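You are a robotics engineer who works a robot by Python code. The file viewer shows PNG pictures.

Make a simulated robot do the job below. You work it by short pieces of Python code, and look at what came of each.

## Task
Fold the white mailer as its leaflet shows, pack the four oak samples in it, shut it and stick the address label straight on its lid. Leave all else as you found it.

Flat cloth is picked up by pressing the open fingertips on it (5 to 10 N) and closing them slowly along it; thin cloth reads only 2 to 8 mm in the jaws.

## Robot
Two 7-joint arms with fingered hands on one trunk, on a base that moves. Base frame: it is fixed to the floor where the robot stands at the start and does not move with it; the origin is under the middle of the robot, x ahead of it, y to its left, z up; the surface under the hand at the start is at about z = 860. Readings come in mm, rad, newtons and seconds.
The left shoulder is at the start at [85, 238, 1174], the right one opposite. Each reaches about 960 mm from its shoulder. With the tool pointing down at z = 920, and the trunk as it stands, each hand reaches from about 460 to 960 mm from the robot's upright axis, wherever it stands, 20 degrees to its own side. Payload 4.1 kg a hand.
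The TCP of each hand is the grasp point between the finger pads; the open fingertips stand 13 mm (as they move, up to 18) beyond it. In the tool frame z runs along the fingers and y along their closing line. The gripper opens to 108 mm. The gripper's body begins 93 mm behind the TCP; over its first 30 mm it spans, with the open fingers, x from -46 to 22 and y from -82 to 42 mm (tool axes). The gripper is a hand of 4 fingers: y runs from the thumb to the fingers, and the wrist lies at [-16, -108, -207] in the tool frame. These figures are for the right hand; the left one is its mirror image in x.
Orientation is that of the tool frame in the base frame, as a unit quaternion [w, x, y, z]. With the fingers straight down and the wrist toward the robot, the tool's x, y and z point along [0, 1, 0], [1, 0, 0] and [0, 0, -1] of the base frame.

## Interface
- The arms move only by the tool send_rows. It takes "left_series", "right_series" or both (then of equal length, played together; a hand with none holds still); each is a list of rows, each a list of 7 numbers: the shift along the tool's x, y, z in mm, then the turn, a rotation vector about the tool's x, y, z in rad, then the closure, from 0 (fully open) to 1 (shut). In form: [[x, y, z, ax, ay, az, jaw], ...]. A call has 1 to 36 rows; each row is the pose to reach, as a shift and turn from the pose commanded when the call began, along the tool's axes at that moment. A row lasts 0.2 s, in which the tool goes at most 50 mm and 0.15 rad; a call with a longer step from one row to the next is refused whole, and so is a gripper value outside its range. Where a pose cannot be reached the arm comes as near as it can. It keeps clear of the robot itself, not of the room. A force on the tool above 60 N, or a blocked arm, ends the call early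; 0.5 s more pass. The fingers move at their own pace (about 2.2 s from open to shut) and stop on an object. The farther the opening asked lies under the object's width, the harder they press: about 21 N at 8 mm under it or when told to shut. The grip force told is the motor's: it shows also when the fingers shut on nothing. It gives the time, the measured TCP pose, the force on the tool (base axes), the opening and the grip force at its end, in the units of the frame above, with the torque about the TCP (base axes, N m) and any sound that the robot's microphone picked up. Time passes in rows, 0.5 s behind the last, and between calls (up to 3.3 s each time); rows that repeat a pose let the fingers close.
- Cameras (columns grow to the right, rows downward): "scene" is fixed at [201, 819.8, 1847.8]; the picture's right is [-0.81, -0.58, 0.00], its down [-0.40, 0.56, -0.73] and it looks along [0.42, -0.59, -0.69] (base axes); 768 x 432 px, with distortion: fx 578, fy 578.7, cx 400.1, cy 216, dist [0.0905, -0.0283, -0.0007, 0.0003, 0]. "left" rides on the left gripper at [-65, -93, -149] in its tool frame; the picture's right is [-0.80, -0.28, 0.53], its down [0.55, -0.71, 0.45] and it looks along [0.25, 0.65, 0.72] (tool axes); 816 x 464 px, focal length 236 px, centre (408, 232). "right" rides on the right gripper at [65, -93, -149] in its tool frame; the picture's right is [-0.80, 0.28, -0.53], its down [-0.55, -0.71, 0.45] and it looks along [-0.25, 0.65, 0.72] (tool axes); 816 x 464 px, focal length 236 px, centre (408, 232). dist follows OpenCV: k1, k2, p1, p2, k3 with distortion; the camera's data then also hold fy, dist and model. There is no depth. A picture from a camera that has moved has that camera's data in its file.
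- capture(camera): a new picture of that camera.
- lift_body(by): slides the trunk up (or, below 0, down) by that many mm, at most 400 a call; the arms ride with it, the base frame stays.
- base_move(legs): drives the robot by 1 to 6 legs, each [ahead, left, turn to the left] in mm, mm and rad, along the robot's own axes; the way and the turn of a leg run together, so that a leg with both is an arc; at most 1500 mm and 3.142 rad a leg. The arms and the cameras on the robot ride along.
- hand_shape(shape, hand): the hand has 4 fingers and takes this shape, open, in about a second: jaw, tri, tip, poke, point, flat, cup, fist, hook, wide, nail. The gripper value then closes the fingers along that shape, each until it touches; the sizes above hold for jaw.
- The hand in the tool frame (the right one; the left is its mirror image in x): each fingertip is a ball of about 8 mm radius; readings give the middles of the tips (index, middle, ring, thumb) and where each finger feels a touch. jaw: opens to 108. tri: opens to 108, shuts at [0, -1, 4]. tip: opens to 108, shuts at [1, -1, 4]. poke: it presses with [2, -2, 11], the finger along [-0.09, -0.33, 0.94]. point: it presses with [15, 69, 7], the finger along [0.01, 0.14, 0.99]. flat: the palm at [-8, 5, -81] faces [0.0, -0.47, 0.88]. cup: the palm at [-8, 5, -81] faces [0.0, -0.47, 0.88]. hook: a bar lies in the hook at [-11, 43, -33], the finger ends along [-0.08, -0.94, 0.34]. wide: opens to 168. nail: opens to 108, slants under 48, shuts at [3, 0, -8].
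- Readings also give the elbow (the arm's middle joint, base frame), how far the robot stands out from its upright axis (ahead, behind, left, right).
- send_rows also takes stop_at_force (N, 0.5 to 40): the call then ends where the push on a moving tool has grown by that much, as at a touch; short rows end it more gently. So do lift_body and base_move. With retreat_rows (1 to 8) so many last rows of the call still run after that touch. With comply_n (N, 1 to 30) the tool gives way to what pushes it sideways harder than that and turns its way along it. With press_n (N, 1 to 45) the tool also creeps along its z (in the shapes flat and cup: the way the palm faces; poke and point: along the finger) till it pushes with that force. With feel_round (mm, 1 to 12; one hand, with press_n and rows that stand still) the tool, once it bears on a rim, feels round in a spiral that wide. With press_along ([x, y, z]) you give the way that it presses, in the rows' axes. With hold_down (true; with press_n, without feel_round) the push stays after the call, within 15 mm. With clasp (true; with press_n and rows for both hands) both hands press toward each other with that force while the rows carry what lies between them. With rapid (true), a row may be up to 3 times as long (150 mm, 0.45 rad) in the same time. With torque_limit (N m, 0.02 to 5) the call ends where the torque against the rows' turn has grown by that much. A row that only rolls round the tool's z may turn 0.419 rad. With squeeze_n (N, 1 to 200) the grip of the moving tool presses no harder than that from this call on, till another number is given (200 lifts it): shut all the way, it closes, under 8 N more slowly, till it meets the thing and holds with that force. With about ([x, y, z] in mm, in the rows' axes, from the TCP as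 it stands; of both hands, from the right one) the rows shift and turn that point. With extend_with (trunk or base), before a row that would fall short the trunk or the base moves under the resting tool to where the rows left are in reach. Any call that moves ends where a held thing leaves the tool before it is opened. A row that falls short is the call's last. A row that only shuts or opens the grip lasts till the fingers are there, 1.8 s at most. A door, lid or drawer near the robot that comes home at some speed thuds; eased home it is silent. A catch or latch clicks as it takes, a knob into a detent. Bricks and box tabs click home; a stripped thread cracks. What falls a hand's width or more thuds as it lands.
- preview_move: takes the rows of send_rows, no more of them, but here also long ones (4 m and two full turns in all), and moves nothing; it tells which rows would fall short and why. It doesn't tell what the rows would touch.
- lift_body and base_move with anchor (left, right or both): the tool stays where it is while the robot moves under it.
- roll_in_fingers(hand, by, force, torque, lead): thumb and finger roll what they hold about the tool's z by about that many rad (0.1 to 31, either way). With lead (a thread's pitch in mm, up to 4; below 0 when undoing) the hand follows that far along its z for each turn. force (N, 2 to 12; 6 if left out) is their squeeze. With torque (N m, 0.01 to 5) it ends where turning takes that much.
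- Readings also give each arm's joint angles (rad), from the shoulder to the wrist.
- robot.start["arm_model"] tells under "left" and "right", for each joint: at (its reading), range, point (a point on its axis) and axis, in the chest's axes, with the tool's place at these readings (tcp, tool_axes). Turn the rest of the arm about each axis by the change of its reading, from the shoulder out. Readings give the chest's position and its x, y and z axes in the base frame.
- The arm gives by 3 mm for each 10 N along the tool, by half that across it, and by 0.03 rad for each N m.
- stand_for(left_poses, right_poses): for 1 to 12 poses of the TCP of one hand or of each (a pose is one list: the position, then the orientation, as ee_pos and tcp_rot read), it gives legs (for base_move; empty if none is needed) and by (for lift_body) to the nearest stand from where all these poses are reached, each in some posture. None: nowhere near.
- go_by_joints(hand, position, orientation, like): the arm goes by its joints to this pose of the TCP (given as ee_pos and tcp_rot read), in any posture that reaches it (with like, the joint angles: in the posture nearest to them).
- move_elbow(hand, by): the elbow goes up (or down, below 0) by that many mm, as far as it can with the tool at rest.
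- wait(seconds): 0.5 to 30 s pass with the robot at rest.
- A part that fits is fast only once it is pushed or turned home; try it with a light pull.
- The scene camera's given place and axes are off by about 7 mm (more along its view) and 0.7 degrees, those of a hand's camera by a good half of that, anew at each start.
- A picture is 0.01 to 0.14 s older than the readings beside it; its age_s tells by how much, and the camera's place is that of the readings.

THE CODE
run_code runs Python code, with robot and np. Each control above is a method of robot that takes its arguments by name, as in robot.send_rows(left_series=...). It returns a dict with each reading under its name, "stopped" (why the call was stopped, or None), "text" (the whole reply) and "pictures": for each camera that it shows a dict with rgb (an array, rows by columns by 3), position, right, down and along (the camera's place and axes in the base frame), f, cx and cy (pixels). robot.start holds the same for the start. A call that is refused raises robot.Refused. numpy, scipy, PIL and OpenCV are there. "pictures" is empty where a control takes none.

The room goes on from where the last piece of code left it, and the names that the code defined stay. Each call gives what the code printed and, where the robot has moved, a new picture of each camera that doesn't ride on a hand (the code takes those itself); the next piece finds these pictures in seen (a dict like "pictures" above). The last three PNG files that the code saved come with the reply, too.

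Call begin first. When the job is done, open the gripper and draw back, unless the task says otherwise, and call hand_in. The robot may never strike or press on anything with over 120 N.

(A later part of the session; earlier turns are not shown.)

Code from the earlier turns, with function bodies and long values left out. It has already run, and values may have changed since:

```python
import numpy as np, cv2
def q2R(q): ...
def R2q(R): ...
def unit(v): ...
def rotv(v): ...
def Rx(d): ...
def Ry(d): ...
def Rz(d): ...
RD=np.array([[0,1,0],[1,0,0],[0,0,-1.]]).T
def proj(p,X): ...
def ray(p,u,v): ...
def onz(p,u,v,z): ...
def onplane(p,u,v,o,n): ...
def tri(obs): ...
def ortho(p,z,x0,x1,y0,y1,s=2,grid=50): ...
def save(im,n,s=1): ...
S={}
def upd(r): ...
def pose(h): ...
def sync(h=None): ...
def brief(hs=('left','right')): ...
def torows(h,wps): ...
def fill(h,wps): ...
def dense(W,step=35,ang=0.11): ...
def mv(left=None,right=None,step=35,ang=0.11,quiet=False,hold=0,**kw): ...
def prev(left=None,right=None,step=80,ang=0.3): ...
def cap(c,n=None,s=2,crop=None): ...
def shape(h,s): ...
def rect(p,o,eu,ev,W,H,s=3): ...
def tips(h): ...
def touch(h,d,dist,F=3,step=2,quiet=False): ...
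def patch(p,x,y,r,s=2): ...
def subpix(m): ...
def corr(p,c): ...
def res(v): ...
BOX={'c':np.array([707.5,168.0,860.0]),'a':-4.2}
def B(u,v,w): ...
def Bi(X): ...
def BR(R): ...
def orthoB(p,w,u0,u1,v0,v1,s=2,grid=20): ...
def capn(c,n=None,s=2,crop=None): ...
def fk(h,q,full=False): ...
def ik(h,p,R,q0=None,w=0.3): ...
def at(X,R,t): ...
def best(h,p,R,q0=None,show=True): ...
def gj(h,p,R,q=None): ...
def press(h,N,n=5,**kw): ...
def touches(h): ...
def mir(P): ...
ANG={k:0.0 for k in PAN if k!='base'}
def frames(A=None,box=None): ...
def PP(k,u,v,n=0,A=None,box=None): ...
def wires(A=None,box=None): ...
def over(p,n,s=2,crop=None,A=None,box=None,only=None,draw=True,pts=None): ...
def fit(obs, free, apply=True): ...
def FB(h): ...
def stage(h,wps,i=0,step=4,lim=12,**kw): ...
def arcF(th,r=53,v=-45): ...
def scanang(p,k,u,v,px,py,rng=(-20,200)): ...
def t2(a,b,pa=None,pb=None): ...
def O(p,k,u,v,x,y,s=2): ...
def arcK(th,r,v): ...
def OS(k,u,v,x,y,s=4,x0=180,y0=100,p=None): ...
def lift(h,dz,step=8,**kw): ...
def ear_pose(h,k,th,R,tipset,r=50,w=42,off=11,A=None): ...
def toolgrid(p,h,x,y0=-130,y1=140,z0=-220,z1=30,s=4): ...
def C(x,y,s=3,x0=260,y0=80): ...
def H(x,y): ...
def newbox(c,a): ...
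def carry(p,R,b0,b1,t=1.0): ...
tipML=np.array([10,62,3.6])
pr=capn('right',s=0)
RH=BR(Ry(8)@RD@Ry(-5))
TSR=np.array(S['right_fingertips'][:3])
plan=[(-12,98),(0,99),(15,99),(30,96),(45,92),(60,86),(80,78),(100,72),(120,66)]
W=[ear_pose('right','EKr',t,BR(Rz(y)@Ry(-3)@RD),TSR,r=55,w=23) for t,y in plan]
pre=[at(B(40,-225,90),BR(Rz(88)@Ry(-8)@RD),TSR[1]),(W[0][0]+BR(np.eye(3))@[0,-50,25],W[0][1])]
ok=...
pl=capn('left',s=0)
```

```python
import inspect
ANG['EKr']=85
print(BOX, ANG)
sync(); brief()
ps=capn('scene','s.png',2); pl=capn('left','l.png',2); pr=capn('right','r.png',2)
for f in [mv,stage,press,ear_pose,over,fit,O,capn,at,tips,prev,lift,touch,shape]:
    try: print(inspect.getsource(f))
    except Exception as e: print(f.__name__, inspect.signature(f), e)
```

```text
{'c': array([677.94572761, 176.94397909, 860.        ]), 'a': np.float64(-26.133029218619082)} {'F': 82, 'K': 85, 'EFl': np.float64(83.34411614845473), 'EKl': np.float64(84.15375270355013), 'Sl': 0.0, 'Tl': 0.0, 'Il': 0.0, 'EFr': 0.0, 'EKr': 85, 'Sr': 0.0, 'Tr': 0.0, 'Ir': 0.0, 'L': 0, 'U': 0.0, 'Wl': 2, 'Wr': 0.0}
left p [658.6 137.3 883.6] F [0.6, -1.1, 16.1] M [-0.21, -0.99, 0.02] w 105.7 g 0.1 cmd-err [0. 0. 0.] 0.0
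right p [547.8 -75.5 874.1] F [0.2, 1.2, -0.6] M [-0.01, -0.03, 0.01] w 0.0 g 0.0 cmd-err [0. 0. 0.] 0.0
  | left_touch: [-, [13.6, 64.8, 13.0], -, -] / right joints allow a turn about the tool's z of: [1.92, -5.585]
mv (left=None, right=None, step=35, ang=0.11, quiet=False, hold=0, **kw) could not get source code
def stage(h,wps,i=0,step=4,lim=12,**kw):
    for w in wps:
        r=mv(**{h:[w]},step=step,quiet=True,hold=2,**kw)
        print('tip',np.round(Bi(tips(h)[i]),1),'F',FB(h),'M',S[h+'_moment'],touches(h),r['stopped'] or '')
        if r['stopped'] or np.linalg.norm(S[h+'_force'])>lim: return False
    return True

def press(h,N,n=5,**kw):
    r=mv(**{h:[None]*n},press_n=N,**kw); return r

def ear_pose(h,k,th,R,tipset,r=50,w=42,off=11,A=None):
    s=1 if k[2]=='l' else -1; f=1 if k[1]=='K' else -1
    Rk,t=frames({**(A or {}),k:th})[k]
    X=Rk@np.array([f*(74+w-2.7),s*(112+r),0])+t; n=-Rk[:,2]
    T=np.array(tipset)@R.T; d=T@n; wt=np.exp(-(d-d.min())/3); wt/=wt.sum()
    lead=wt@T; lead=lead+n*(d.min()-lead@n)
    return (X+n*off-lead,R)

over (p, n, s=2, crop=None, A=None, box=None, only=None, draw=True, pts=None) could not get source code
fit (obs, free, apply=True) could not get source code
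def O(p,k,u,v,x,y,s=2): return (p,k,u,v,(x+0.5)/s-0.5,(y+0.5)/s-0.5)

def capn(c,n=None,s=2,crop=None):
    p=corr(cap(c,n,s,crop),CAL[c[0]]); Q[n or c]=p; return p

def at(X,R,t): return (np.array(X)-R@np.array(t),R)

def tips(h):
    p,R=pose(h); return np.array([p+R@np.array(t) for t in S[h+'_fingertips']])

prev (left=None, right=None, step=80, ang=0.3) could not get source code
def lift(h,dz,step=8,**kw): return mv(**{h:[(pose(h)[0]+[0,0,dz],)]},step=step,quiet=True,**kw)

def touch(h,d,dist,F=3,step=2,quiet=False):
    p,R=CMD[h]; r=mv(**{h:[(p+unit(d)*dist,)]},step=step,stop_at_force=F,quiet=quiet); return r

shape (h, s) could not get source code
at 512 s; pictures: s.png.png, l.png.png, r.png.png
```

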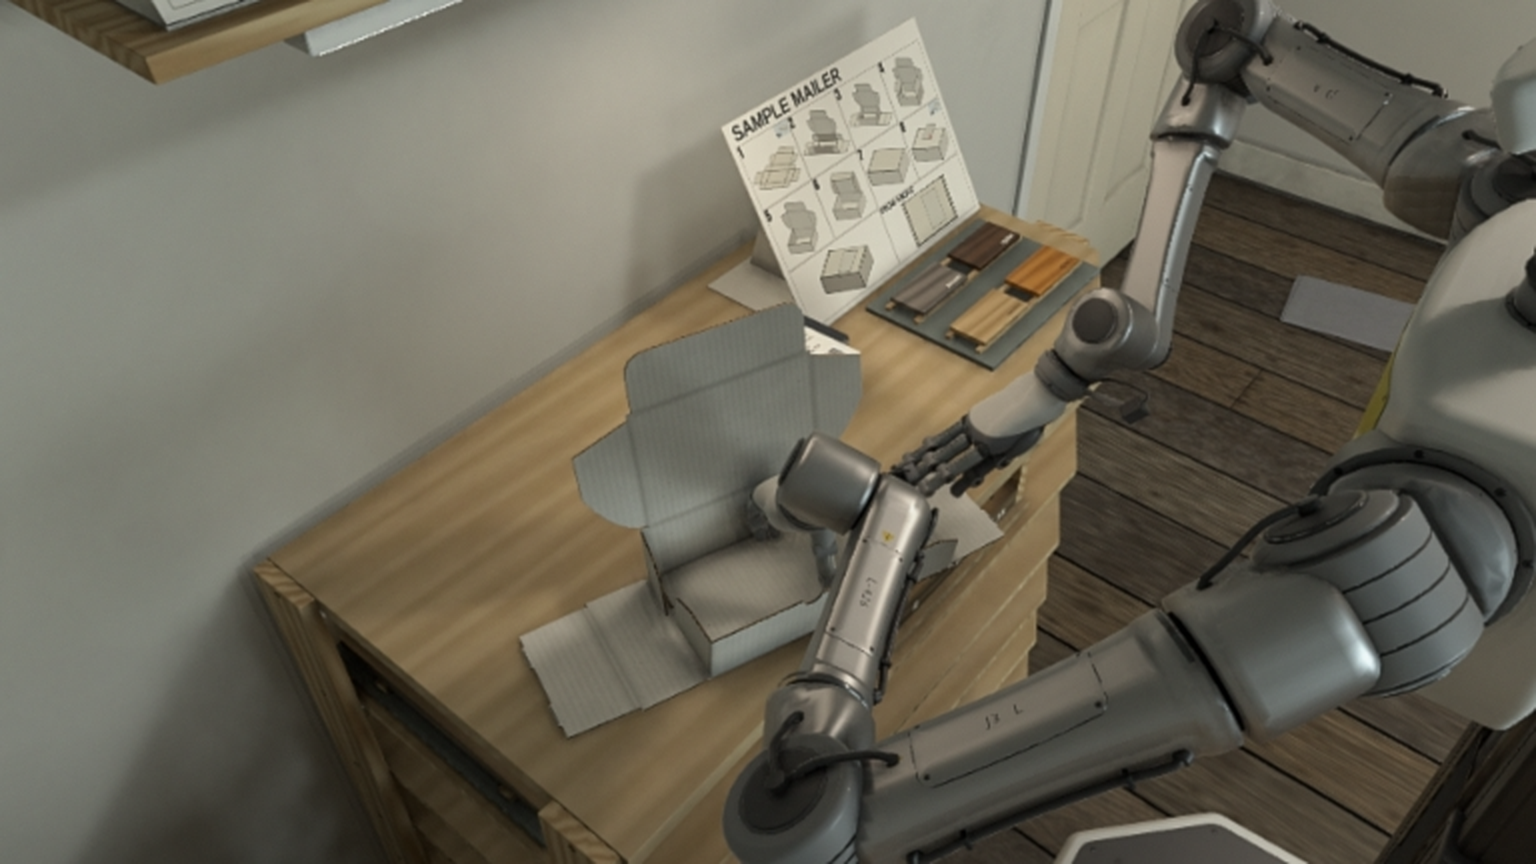

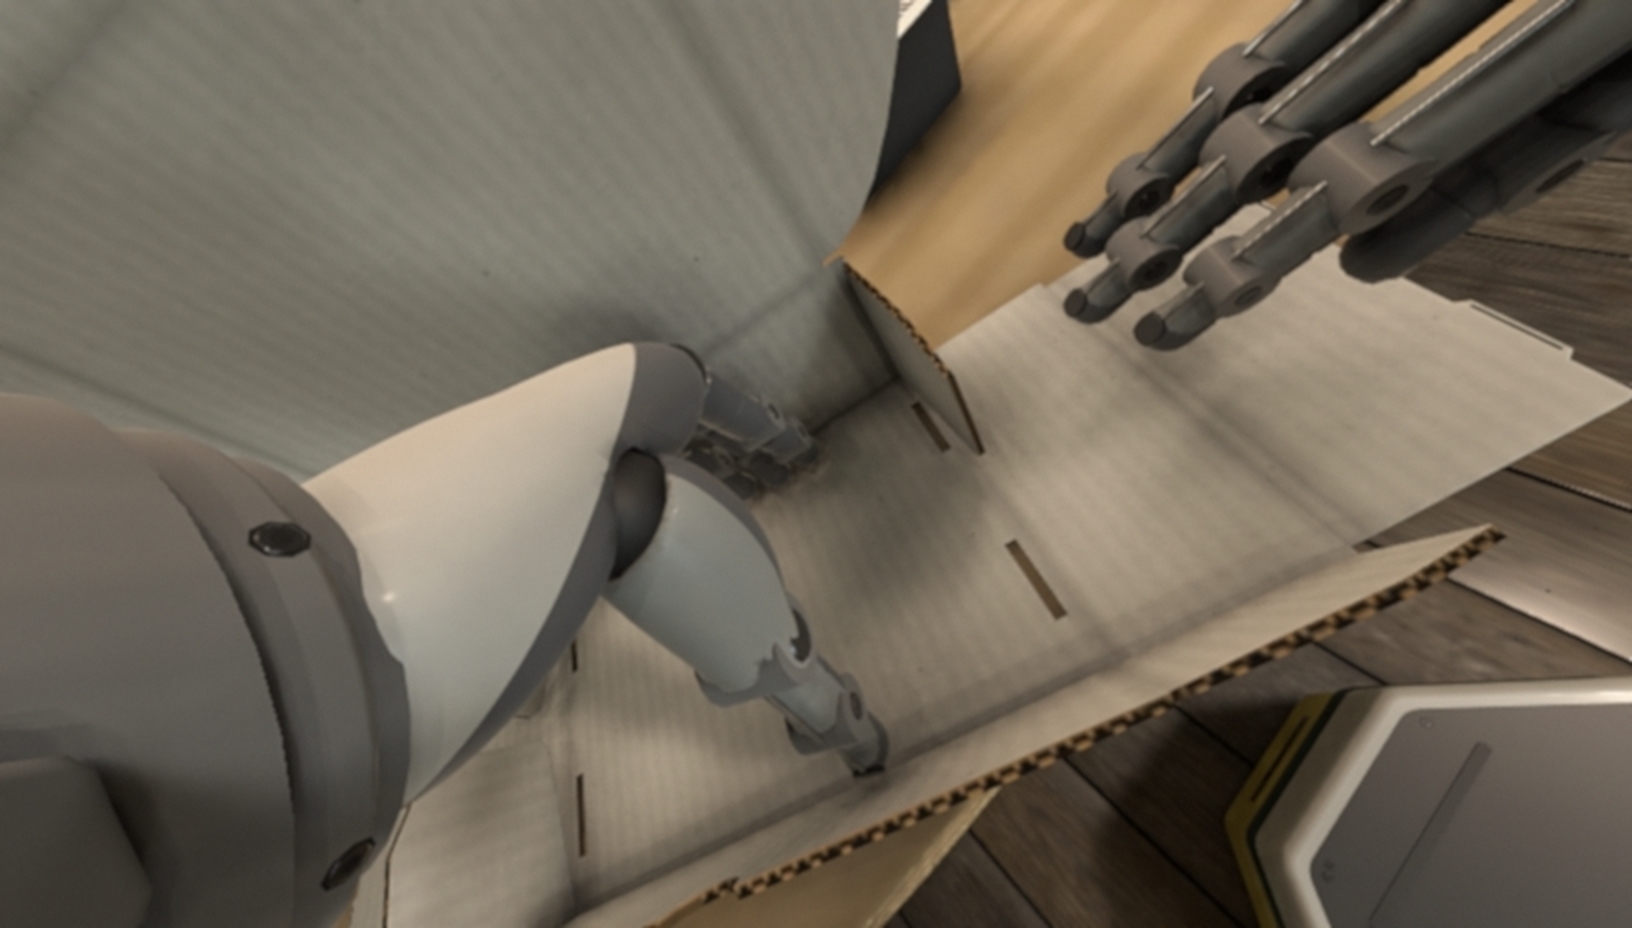

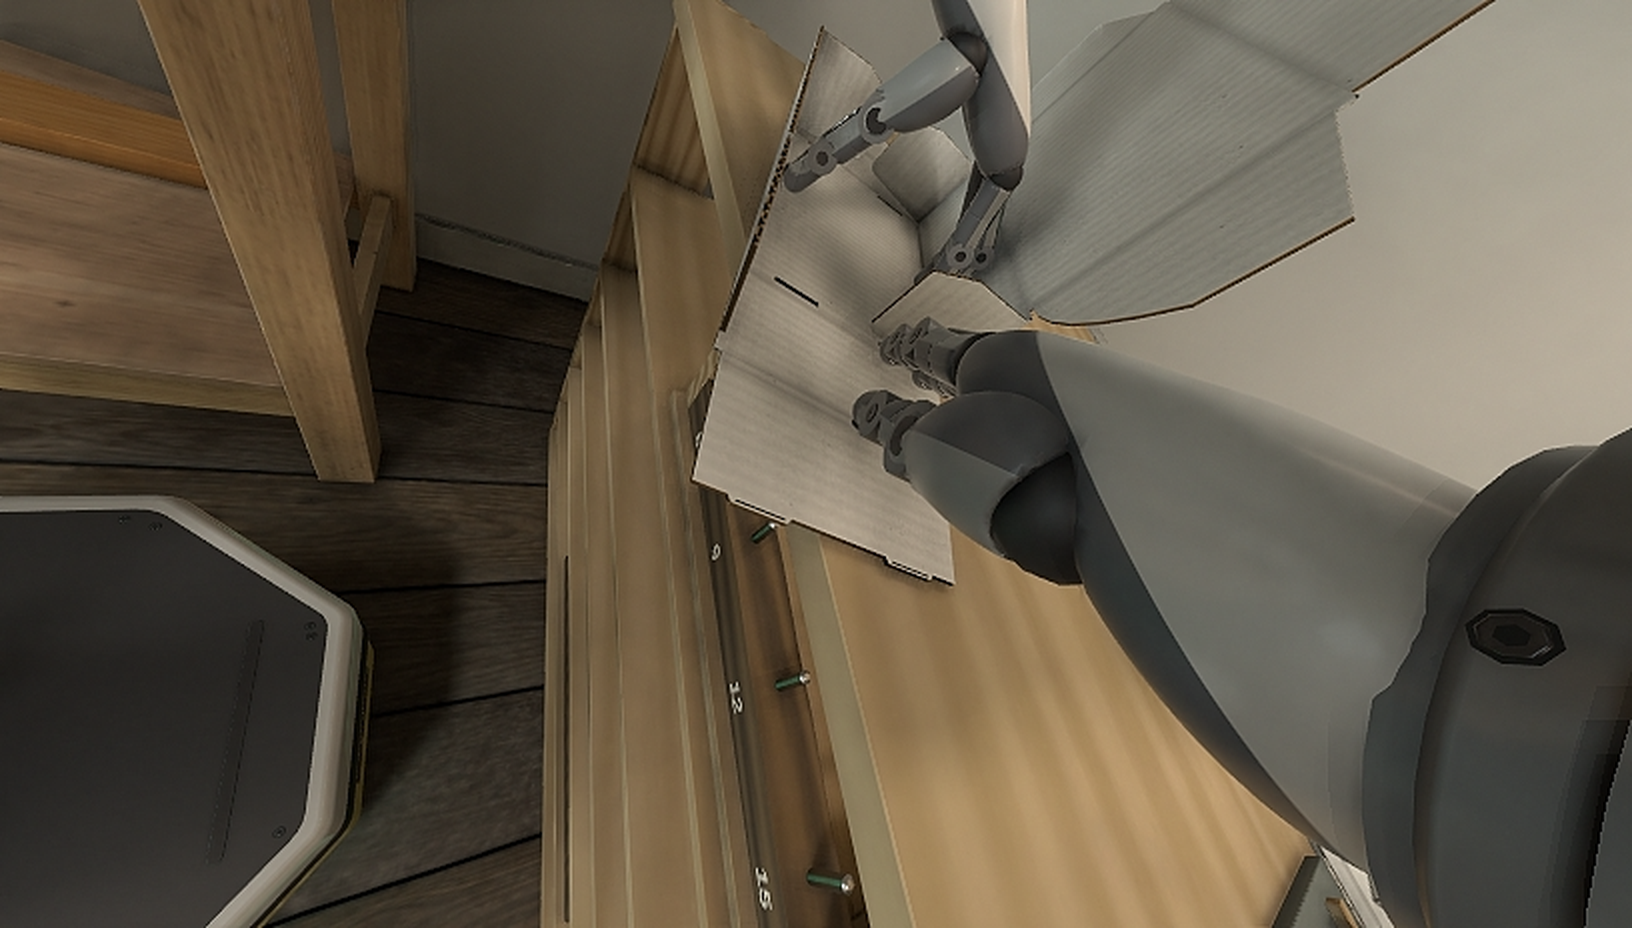

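```python
import os
print(os.getcwd(), os.listdir('.')[:80])
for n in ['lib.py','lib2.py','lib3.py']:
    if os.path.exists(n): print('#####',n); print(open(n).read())
over(pl,'l',2); over(pr,'r',2)
```

```text
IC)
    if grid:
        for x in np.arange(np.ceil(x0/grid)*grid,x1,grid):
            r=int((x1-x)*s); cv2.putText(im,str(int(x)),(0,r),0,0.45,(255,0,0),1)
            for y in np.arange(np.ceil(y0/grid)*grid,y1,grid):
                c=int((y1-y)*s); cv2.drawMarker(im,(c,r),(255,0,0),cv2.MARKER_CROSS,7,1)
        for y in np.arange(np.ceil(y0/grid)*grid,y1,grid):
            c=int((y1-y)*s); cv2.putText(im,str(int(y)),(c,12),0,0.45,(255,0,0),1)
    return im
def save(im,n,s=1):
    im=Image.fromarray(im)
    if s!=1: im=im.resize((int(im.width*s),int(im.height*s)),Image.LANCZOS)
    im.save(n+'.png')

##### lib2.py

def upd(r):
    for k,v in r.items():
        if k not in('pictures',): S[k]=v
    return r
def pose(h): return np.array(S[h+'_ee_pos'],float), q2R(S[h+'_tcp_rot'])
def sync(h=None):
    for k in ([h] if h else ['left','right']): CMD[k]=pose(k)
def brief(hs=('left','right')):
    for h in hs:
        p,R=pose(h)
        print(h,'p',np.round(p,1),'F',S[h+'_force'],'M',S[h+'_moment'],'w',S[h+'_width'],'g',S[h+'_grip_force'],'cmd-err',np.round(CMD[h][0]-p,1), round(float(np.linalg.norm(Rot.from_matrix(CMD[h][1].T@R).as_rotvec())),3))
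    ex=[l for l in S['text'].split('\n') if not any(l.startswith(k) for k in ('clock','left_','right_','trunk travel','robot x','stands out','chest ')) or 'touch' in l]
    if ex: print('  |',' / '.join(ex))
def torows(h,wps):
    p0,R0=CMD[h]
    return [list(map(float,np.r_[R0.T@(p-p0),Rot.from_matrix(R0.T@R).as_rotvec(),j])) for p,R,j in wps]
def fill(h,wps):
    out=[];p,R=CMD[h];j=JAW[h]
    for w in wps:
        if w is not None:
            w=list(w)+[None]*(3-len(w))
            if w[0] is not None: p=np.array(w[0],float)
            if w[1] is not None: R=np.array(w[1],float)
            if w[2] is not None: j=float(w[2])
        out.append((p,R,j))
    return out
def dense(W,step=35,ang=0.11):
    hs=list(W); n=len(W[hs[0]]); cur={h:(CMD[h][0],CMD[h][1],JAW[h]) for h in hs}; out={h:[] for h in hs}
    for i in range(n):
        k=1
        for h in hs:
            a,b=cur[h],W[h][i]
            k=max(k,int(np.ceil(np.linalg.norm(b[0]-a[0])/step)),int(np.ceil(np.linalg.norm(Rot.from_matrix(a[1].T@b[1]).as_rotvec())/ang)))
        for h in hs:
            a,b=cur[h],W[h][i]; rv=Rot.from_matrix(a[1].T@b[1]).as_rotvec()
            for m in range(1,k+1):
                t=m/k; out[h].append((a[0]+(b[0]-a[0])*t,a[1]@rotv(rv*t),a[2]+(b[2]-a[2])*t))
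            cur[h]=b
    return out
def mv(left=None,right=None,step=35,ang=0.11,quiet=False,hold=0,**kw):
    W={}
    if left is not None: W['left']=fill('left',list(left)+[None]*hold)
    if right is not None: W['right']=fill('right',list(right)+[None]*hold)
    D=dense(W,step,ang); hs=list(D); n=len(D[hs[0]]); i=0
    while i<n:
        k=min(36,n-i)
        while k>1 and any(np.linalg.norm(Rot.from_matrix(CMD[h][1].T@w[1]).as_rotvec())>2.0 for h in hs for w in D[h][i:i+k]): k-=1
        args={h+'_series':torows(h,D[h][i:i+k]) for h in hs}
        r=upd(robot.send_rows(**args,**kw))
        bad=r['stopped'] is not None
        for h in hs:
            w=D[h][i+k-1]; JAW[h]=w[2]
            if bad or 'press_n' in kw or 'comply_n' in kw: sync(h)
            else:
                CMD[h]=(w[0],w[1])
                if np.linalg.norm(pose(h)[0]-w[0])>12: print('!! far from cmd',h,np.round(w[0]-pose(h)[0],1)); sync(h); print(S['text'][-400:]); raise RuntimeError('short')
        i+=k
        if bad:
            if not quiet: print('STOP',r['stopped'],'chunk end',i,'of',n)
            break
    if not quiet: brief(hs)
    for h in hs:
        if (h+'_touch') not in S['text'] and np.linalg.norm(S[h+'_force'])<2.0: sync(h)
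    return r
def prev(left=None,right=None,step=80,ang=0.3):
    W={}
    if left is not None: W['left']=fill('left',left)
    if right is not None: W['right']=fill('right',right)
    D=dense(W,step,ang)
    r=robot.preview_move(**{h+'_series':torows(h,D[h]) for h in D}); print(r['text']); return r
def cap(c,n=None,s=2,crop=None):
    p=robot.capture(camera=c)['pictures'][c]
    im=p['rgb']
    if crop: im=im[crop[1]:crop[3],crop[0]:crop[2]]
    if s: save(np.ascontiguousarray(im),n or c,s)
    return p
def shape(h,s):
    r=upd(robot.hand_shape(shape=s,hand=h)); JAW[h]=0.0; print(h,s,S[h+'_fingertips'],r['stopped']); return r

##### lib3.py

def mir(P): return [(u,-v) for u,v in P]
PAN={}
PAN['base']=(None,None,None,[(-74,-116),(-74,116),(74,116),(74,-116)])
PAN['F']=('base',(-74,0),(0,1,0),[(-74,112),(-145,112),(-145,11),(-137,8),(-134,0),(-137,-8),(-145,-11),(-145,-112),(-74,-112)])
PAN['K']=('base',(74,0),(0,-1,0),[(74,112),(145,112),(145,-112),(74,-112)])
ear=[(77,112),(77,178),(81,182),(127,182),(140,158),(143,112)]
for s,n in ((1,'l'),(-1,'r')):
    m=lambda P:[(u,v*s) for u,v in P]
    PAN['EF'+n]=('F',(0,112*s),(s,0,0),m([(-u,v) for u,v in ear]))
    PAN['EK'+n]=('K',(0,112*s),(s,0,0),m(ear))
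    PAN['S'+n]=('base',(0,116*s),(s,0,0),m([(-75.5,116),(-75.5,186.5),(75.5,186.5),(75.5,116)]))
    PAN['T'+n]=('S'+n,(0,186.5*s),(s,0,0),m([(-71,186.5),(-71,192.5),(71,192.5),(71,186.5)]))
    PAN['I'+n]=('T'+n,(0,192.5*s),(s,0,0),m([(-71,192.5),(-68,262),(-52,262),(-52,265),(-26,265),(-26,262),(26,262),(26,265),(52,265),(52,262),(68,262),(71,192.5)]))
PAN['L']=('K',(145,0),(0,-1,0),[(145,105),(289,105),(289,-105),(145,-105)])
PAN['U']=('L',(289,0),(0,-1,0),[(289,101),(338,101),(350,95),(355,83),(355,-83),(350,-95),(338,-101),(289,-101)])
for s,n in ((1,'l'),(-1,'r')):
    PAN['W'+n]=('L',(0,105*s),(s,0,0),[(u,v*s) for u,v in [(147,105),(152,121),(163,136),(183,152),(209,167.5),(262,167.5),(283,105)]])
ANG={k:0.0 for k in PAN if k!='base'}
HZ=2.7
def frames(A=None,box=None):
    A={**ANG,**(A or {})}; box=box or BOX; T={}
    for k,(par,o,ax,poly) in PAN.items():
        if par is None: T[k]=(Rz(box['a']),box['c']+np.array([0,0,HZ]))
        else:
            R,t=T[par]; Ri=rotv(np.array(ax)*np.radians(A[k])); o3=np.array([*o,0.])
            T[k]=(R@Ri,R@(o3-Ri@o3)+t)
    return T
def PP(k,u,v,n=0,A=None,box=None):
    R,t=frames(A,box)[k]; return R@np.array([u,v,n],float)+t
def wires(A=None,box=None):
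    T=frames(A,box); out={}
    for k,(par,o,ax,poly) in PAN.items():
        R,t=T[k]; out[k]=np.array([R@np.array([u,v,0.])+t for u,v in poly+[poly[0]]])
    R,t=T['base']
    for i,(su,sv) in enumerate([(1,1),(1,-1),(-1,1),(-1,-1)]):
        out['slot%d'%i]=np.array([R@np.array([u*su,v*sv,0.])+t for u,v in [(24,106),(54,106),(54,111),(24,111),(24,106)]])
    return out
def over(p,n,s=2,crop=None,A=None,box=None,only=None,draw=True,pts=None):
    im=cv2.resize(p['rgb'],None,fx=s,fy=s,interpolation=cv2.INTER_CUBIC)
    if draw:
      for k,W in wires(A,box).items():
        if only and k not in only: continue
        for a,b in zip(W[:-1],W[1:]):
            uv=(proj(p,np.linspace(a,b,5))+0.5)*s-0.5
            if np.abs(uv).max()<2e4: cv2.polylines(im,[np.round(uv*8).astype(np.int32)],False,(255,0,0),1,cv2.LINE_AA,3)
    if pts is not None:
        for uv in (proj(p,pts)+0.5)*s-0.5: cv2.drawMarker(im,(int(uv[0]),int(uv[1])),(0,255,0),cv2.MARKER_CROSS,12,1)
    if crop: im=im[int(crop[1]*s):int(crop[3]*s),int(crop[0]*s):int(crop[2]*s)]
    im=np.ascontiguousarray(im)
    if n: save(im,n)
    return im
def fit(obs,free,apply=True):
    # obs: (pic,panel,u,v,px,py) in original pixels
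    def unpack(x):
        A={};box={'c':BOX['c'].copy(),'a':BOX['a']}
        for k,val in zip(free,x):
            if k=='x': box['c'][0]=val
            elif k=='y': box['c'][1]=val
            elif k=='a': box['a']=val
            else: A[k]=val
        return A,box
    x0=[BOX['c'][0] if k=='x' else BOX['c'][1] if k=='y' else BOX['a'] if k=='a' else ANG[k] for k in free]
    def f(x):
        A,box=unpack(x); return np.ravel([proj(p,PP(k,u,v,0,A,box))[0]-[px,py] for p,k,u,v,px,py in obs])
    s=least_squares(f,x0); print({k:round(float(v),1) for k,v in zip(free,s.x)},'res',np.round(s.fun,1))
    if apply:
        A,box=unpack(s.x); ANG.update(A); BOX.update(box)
at 512 s; pictures: l.png, r.png
```

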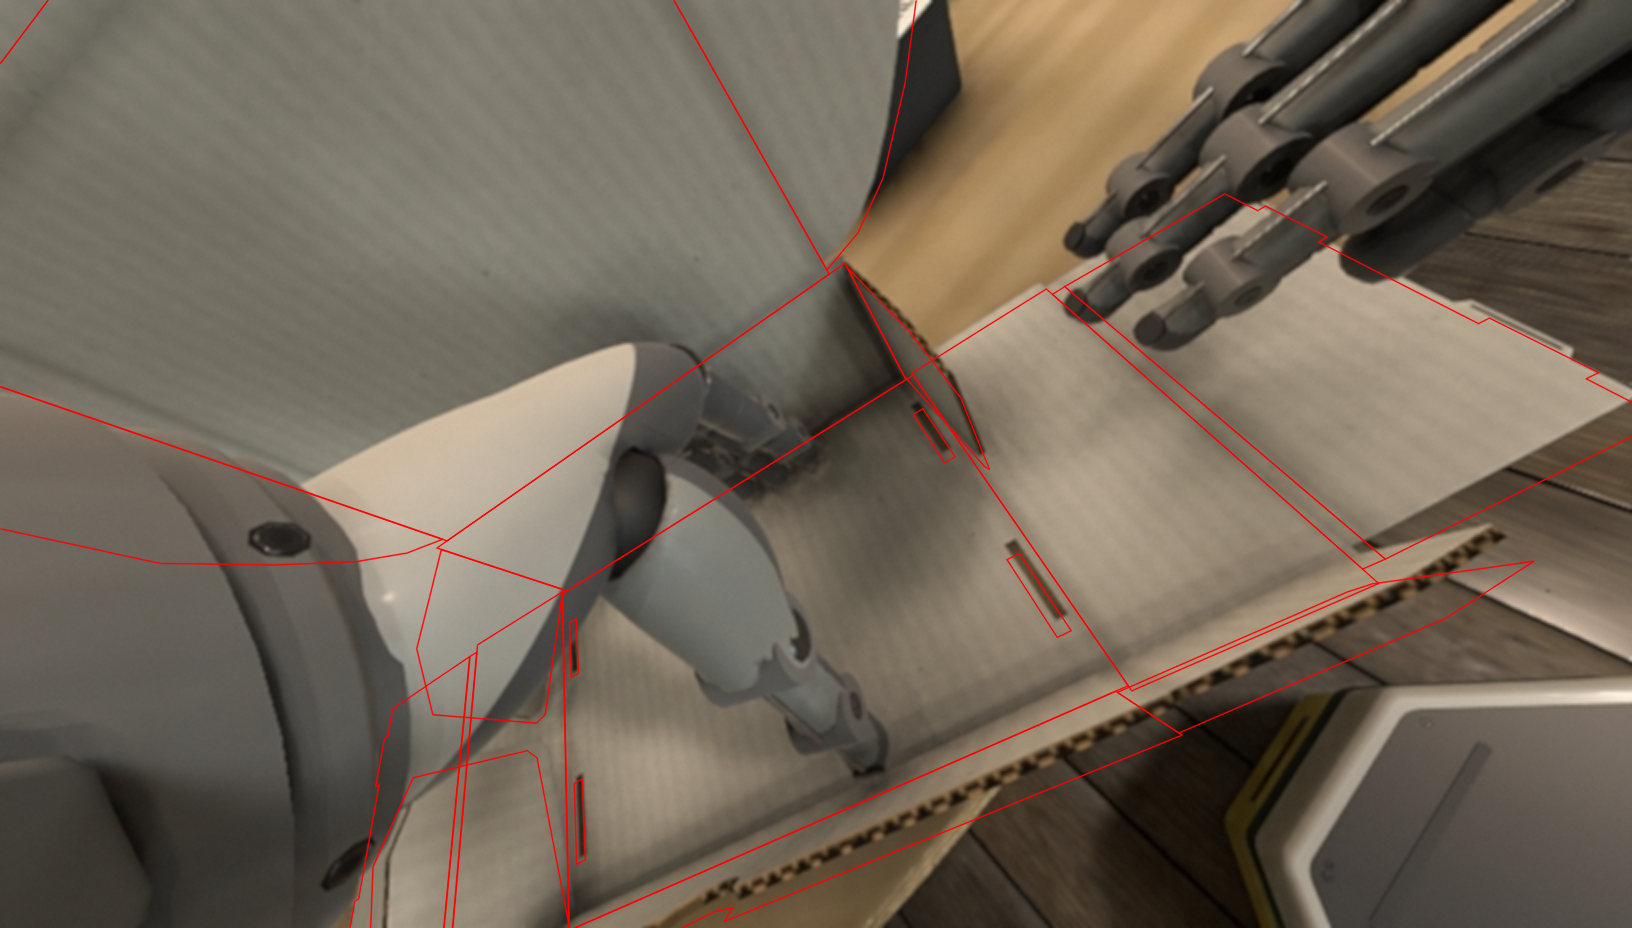

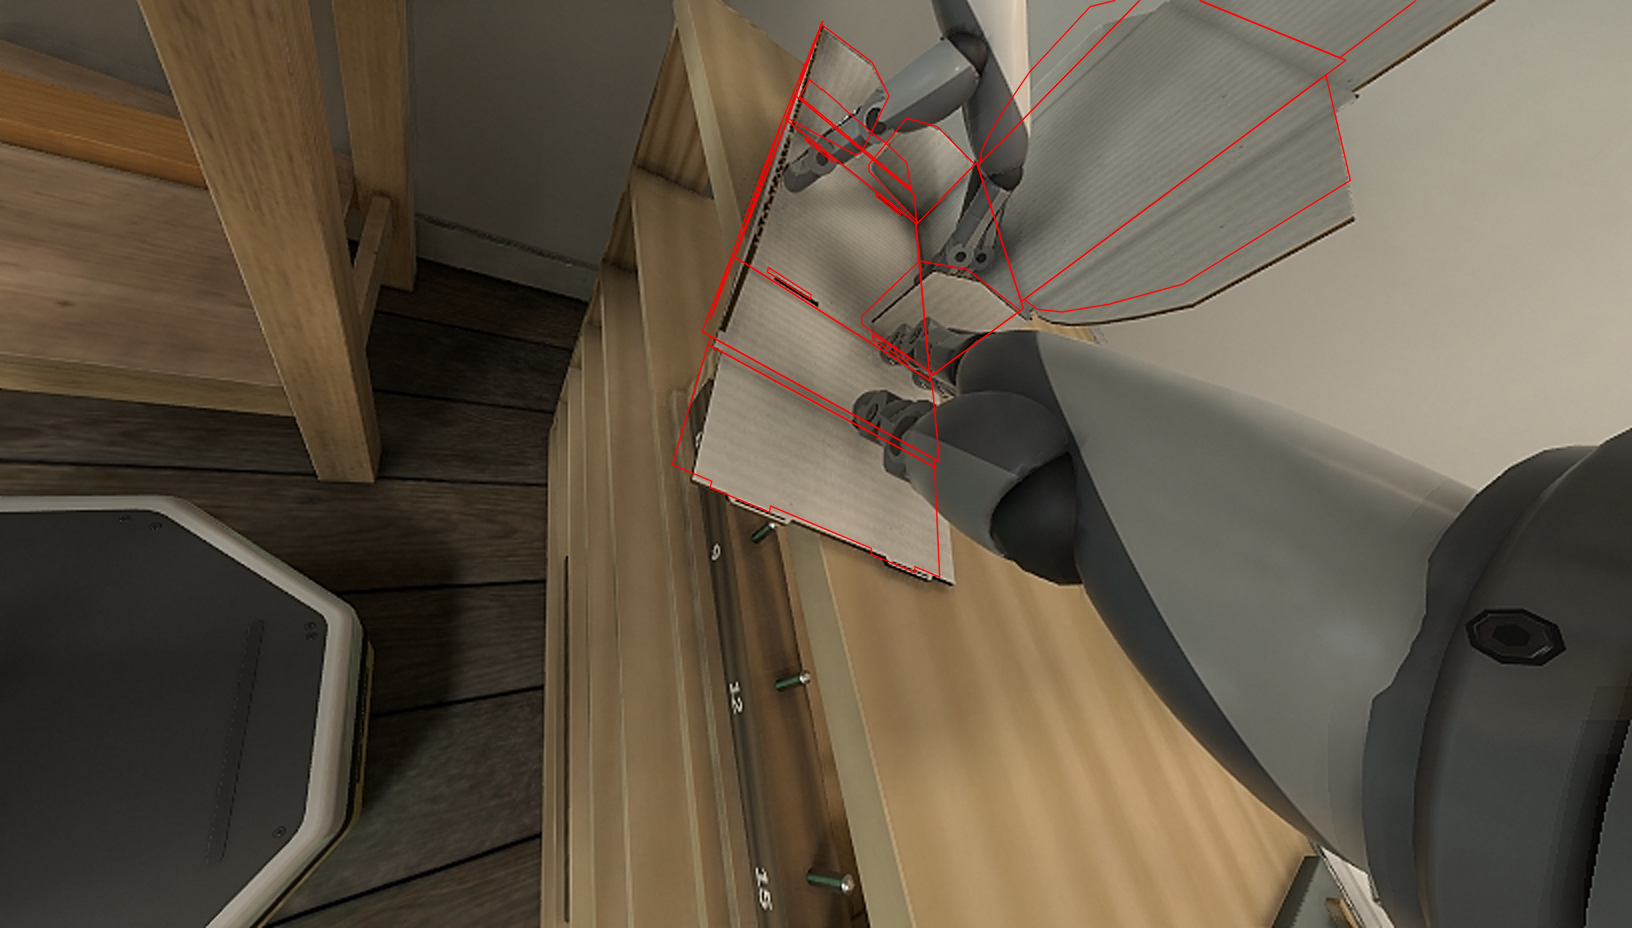

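```python
obs=[O(pl,'base',54,-108.5,915,403),O(pl,'base',24,-108.5,946,450),O(pl,'base',-24,-108.5,1011,542),O(pl,'base',-54,-108.5,1062,616),
O(pl,'base',24,108.5,575,670),O(pl,'base',-24,108.5,580,775),O(pl,'base',-54,108.5,583,855),
O(pr,'Ir',-68,-262,694,481),O(pr,'Ir',68,-262,952,583),O(pr,'base',-54,-108.5,776,279),O(pr,'base',-24,-108.5,818,303),
O(pl,'EFr',-127,-182,1492,526),O(pr,'EFr',-127,-182,727,331),O(pl,'EKr',77,-178,979,450),O(pr,'EKr',77,-178,873,322),O(pr,'F',-145,112,823,28),O(pr,'L',289,-105,1340,105),O(pl,'K',145,-112,842,260)]
fit(obs,['x','y','a','F','K','EKr','L'])
over(pl,'l',2)
path=[(-15,78,52),(0,78,52),(15,78,52),(30,79,52),(45,81,52),(60,84,50),(80,90,46),(100,95,42),(121,99,40)]
W=[ear_pose('right','EFr',th,BR(Rz(y)@Ry(-3)@RD),TSR,r,w=21) for th,y,r in path]
for p,R in W: print(np.round(p), [np.round(Bi(p+R@np.array(t))) for t in TSR], np.round(p+R@np.array([-16,-108,-207])))
p0,R0=pose('right'); print(np.round(Rz(-BOX['a'])@R0,2)); print(np.round(Bi(tips('right'))))
r=prev(right=[(W[0][0]+Rz(BOX['a'])@np.array([0,-55,25]),W[0][1])]+W)
```

```text
{'x': 680.0, 'y': 173.8, 'a': -24.6, 'F': 83.1, 'K': 85.1, 'EKr': 85.8, 'L': -6.6} res [ -1.2  -0.6  -0.5  -1.3  -0.7  -1.6  -0.2  -2.    0.6   1.7   1.    1.3
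   1.7   1.4   0.5   0.8   1.1  -0.   -0.2  -0.5   0.1   0.7   4.   -8.5
  16.9 -43.5  -0.4   2.   -1.9   3.8   0.3  -2.4   8.6  -1.   -1.9  -2.4]
[432.   8. 846.] [array([-147., -153.,   16.]), array([-122., -146.,   13.]), array([-100., -159.,   18.])] [ 374.  -97. 1047.]
[442.  -2. 848.] [array([-134., -158.,   17.]), array([-109., -150.,   15.]), array([ -87., -164.,   20.])] [ 384. -106. 1049.]
[454.  -8. 849.] [array([-120., -159.,   19.]), array([ -96., -151.,   16.]), array([ -73., -165.,   21.])] [ 396. -113. 1050.]
[469. -13. 851.] [array([-107., -158.,   20.]), array([ -82., -149.,   18.]), array([ -60., -163.,   23.])] [ 413. -119. 1052.]
[485. -18. 853.] [array([ -93., -154.,   22.]), array([ -69., -145.,   20.]), array([ -46., -158.,   25.])] [ 433. -125. 1054.]
[505. -22. 855.] [array([ -79., -150.,   24.]), array([ -55., -139.,   22.]), array([ -31., -151.,   27.])] [ 459. -132. 1056.]
[535. -27. 858.] [array([ -60., -143.,   28.]), array([ -38., -130.,   25.]), array([ -13., -139.,   30.])] [ 500. -141. 1059.]
[554. -20. 859.] [array([ -55., -130.,   28.]), array([ -33., -116.,   26.]), array([  -8., -122.,   31.])] [ 529. -137. 1060.]
[570.  -8. 858.] [array([ -52., -114.,   28.]), array([-31., -98.,  25.]), array([  -6., -103.,   30.])] [ 554. -127. 1059.]
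[[-0.97  0.23  0.01]
 [ 0.23  0.97  0.05]
 [-0.    0.05 -1.  ]]
[[  -5. -179.   46.]
 [  21. -173.   40.]
 [  42. -188.   46.]
 [ -18. -228.   46.]]
every row is in reach
right fingertips at the last pose, as now bent (base frame): [[586.0, 93.0, 891.0], [612.0, 98.0, 886.0], [632.0, 83.0, 890.0], [570.0, 45.0, 892.0]]
at 512 s; pictures: scene, l.png
```

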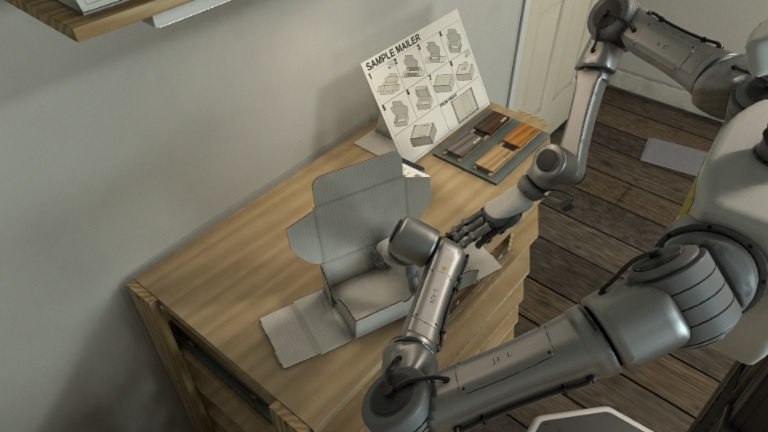

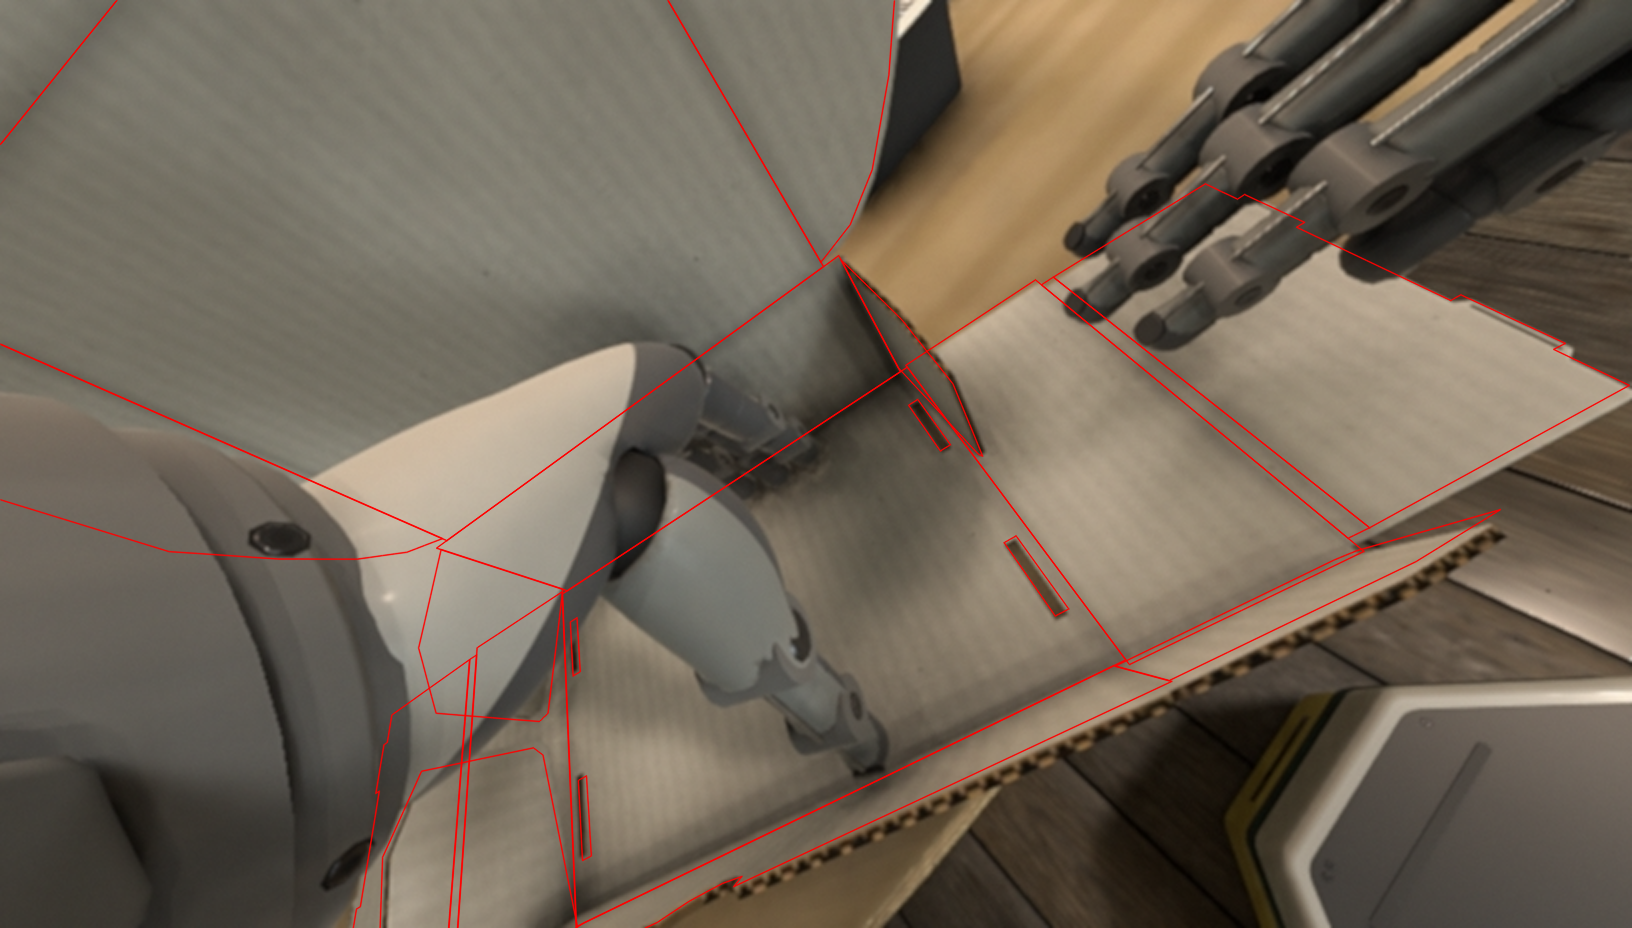

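```python
obs=[o for i,o in enumerate(obs) if i!=12]
fit(obs,['x','y','a','F','K','EKr','L'])
W=[ear_pose('right','EFr',th,BR(Rz(y)@Ry(-3)@RD),TSR,r,w=21) for th,y,r in path]
def bv(u,v,w): return Rz(BOX['a'])@np.array([u,v,w],float)
p0,R0=pose('right')
pre=W[0][0]+bv(0,-60,25)
r=mv(right=[(p0+bv(0,-40,10),R0),(pre,W[0][1]),W[0]],step=25)
print(np.round(Bi(tips('right'))))
pl=capn('left',None,0); over(pl,'l',2)
```

```text
{'x': 680.8, 'y': 174.9, 'a': -25.1, 'F': 83.2, 'K': 84.4, 'EKr': 84.6, 'L': -5.8} res [-1.7  0.4 -1.3 -0.  -2.   0.2 -2.1  0.2 -0.3  1.  -0.4  0.5 -0.   0.4
 -1.4 -2.3 -0.4 -1.4 -0.5 -1.7 -0.3 -0.4  2.2 -2.9 -0.1  2.  -1.8  3.2
  1.1 -2.   8.3 -1.  -2.7 -2. ]
right p [431.9  12.3 846.6] F [-0.4, 0.0, 0.3] M [0.01, 0.03, 0.02] w 0.0 g 0.1 cmd-err [-0.4 -1.  -0.4] 0.008
  | left_touch: [-, [14.3, 64.2, 12.6], -, -] / right joints allow a turn about the tool's z of: [1.047, -2.967]
[[-147. -150.   19.]
 [-121. -144.   13.]
 [-100. -159.   18.]
 [-159. -199.   19.]]
at 515 s; pictures: scene, l.png
```

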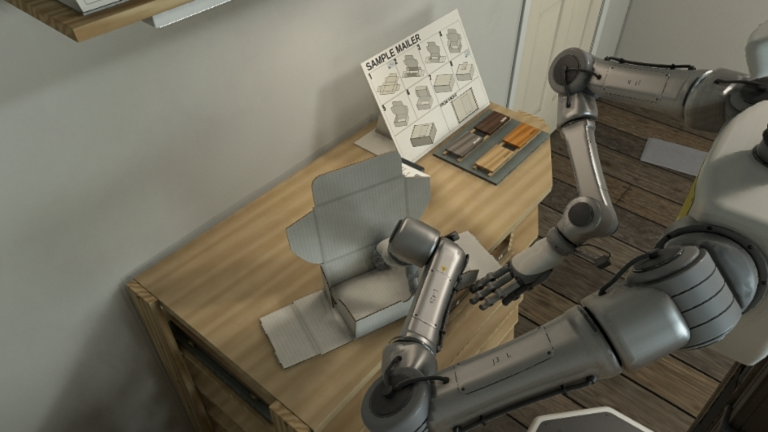

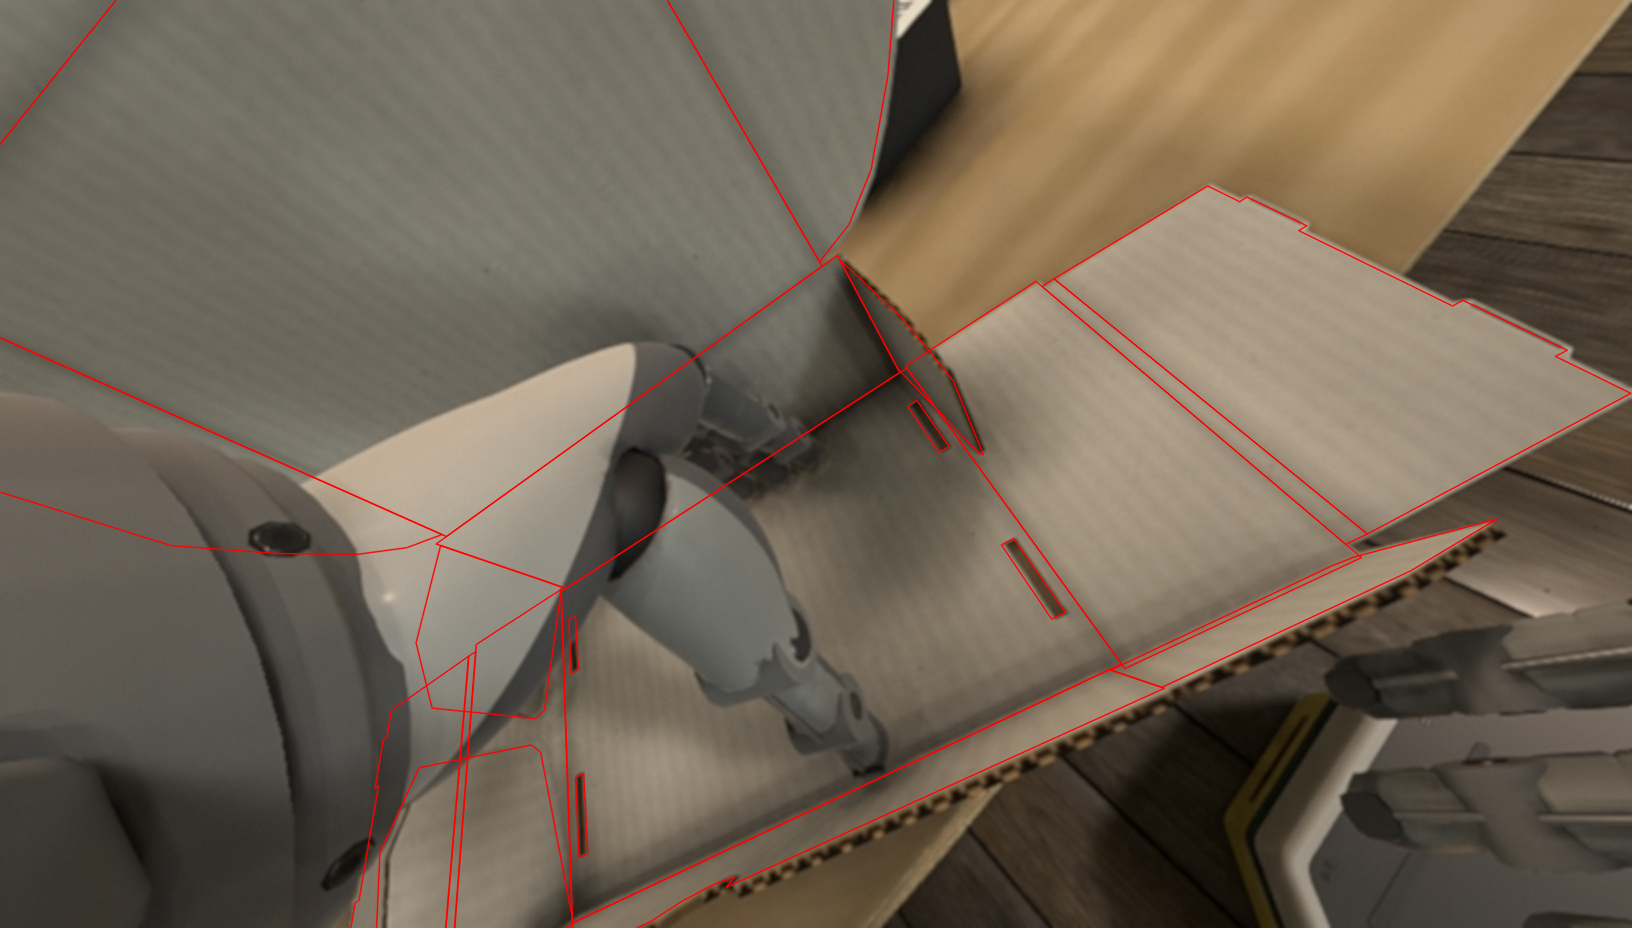

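```python
ok=stage('right',W[1:7],2,step=6,lim=7)
pl=capn('left',None,0); over(pl,'l',2,A={'EFr':80})
```

```text
tip [ -87.4 -165.8   19.5] F [-0.4 -0.5 -0.2] M [-0.03, -0.02, -0.03] None 
tip [ -74.6 -165.6   21.8] F [-1.5  1.  -0.2] M [0.01, -0.05, 0.08] [None, None, [-68.5, -158.3, 20.1], None] 
tip [ -61.  -164.    21.8] F [-0.8 -0.6 -0.2] M [0.0, -0.04, 0.12] [None, None, [-54.5, -156.2, 20.1], None] 
tip [ -45.6 -160.2   23.8] F [-1.  -0.4 -0.7] M [0.02, 0.01, -0.02] [None, None, [-40.9, -152.0, 22.5], None] 
tip [ -30.9 -152.1   24.9] F [-0.3 -1.2 -0.2] M [0.09, -0.04, 0.01] [None, [-48.5, -132.1, 21.2], None, None] 
tip [ -12.7 -140.    27.7] F [-0.3 -1.2 -0.7] M [0.0, 0.01, 0.0] [None, [-32.0, -119.6, 26.1], None, None]
at 524 s; pictures: scene, l.png
```

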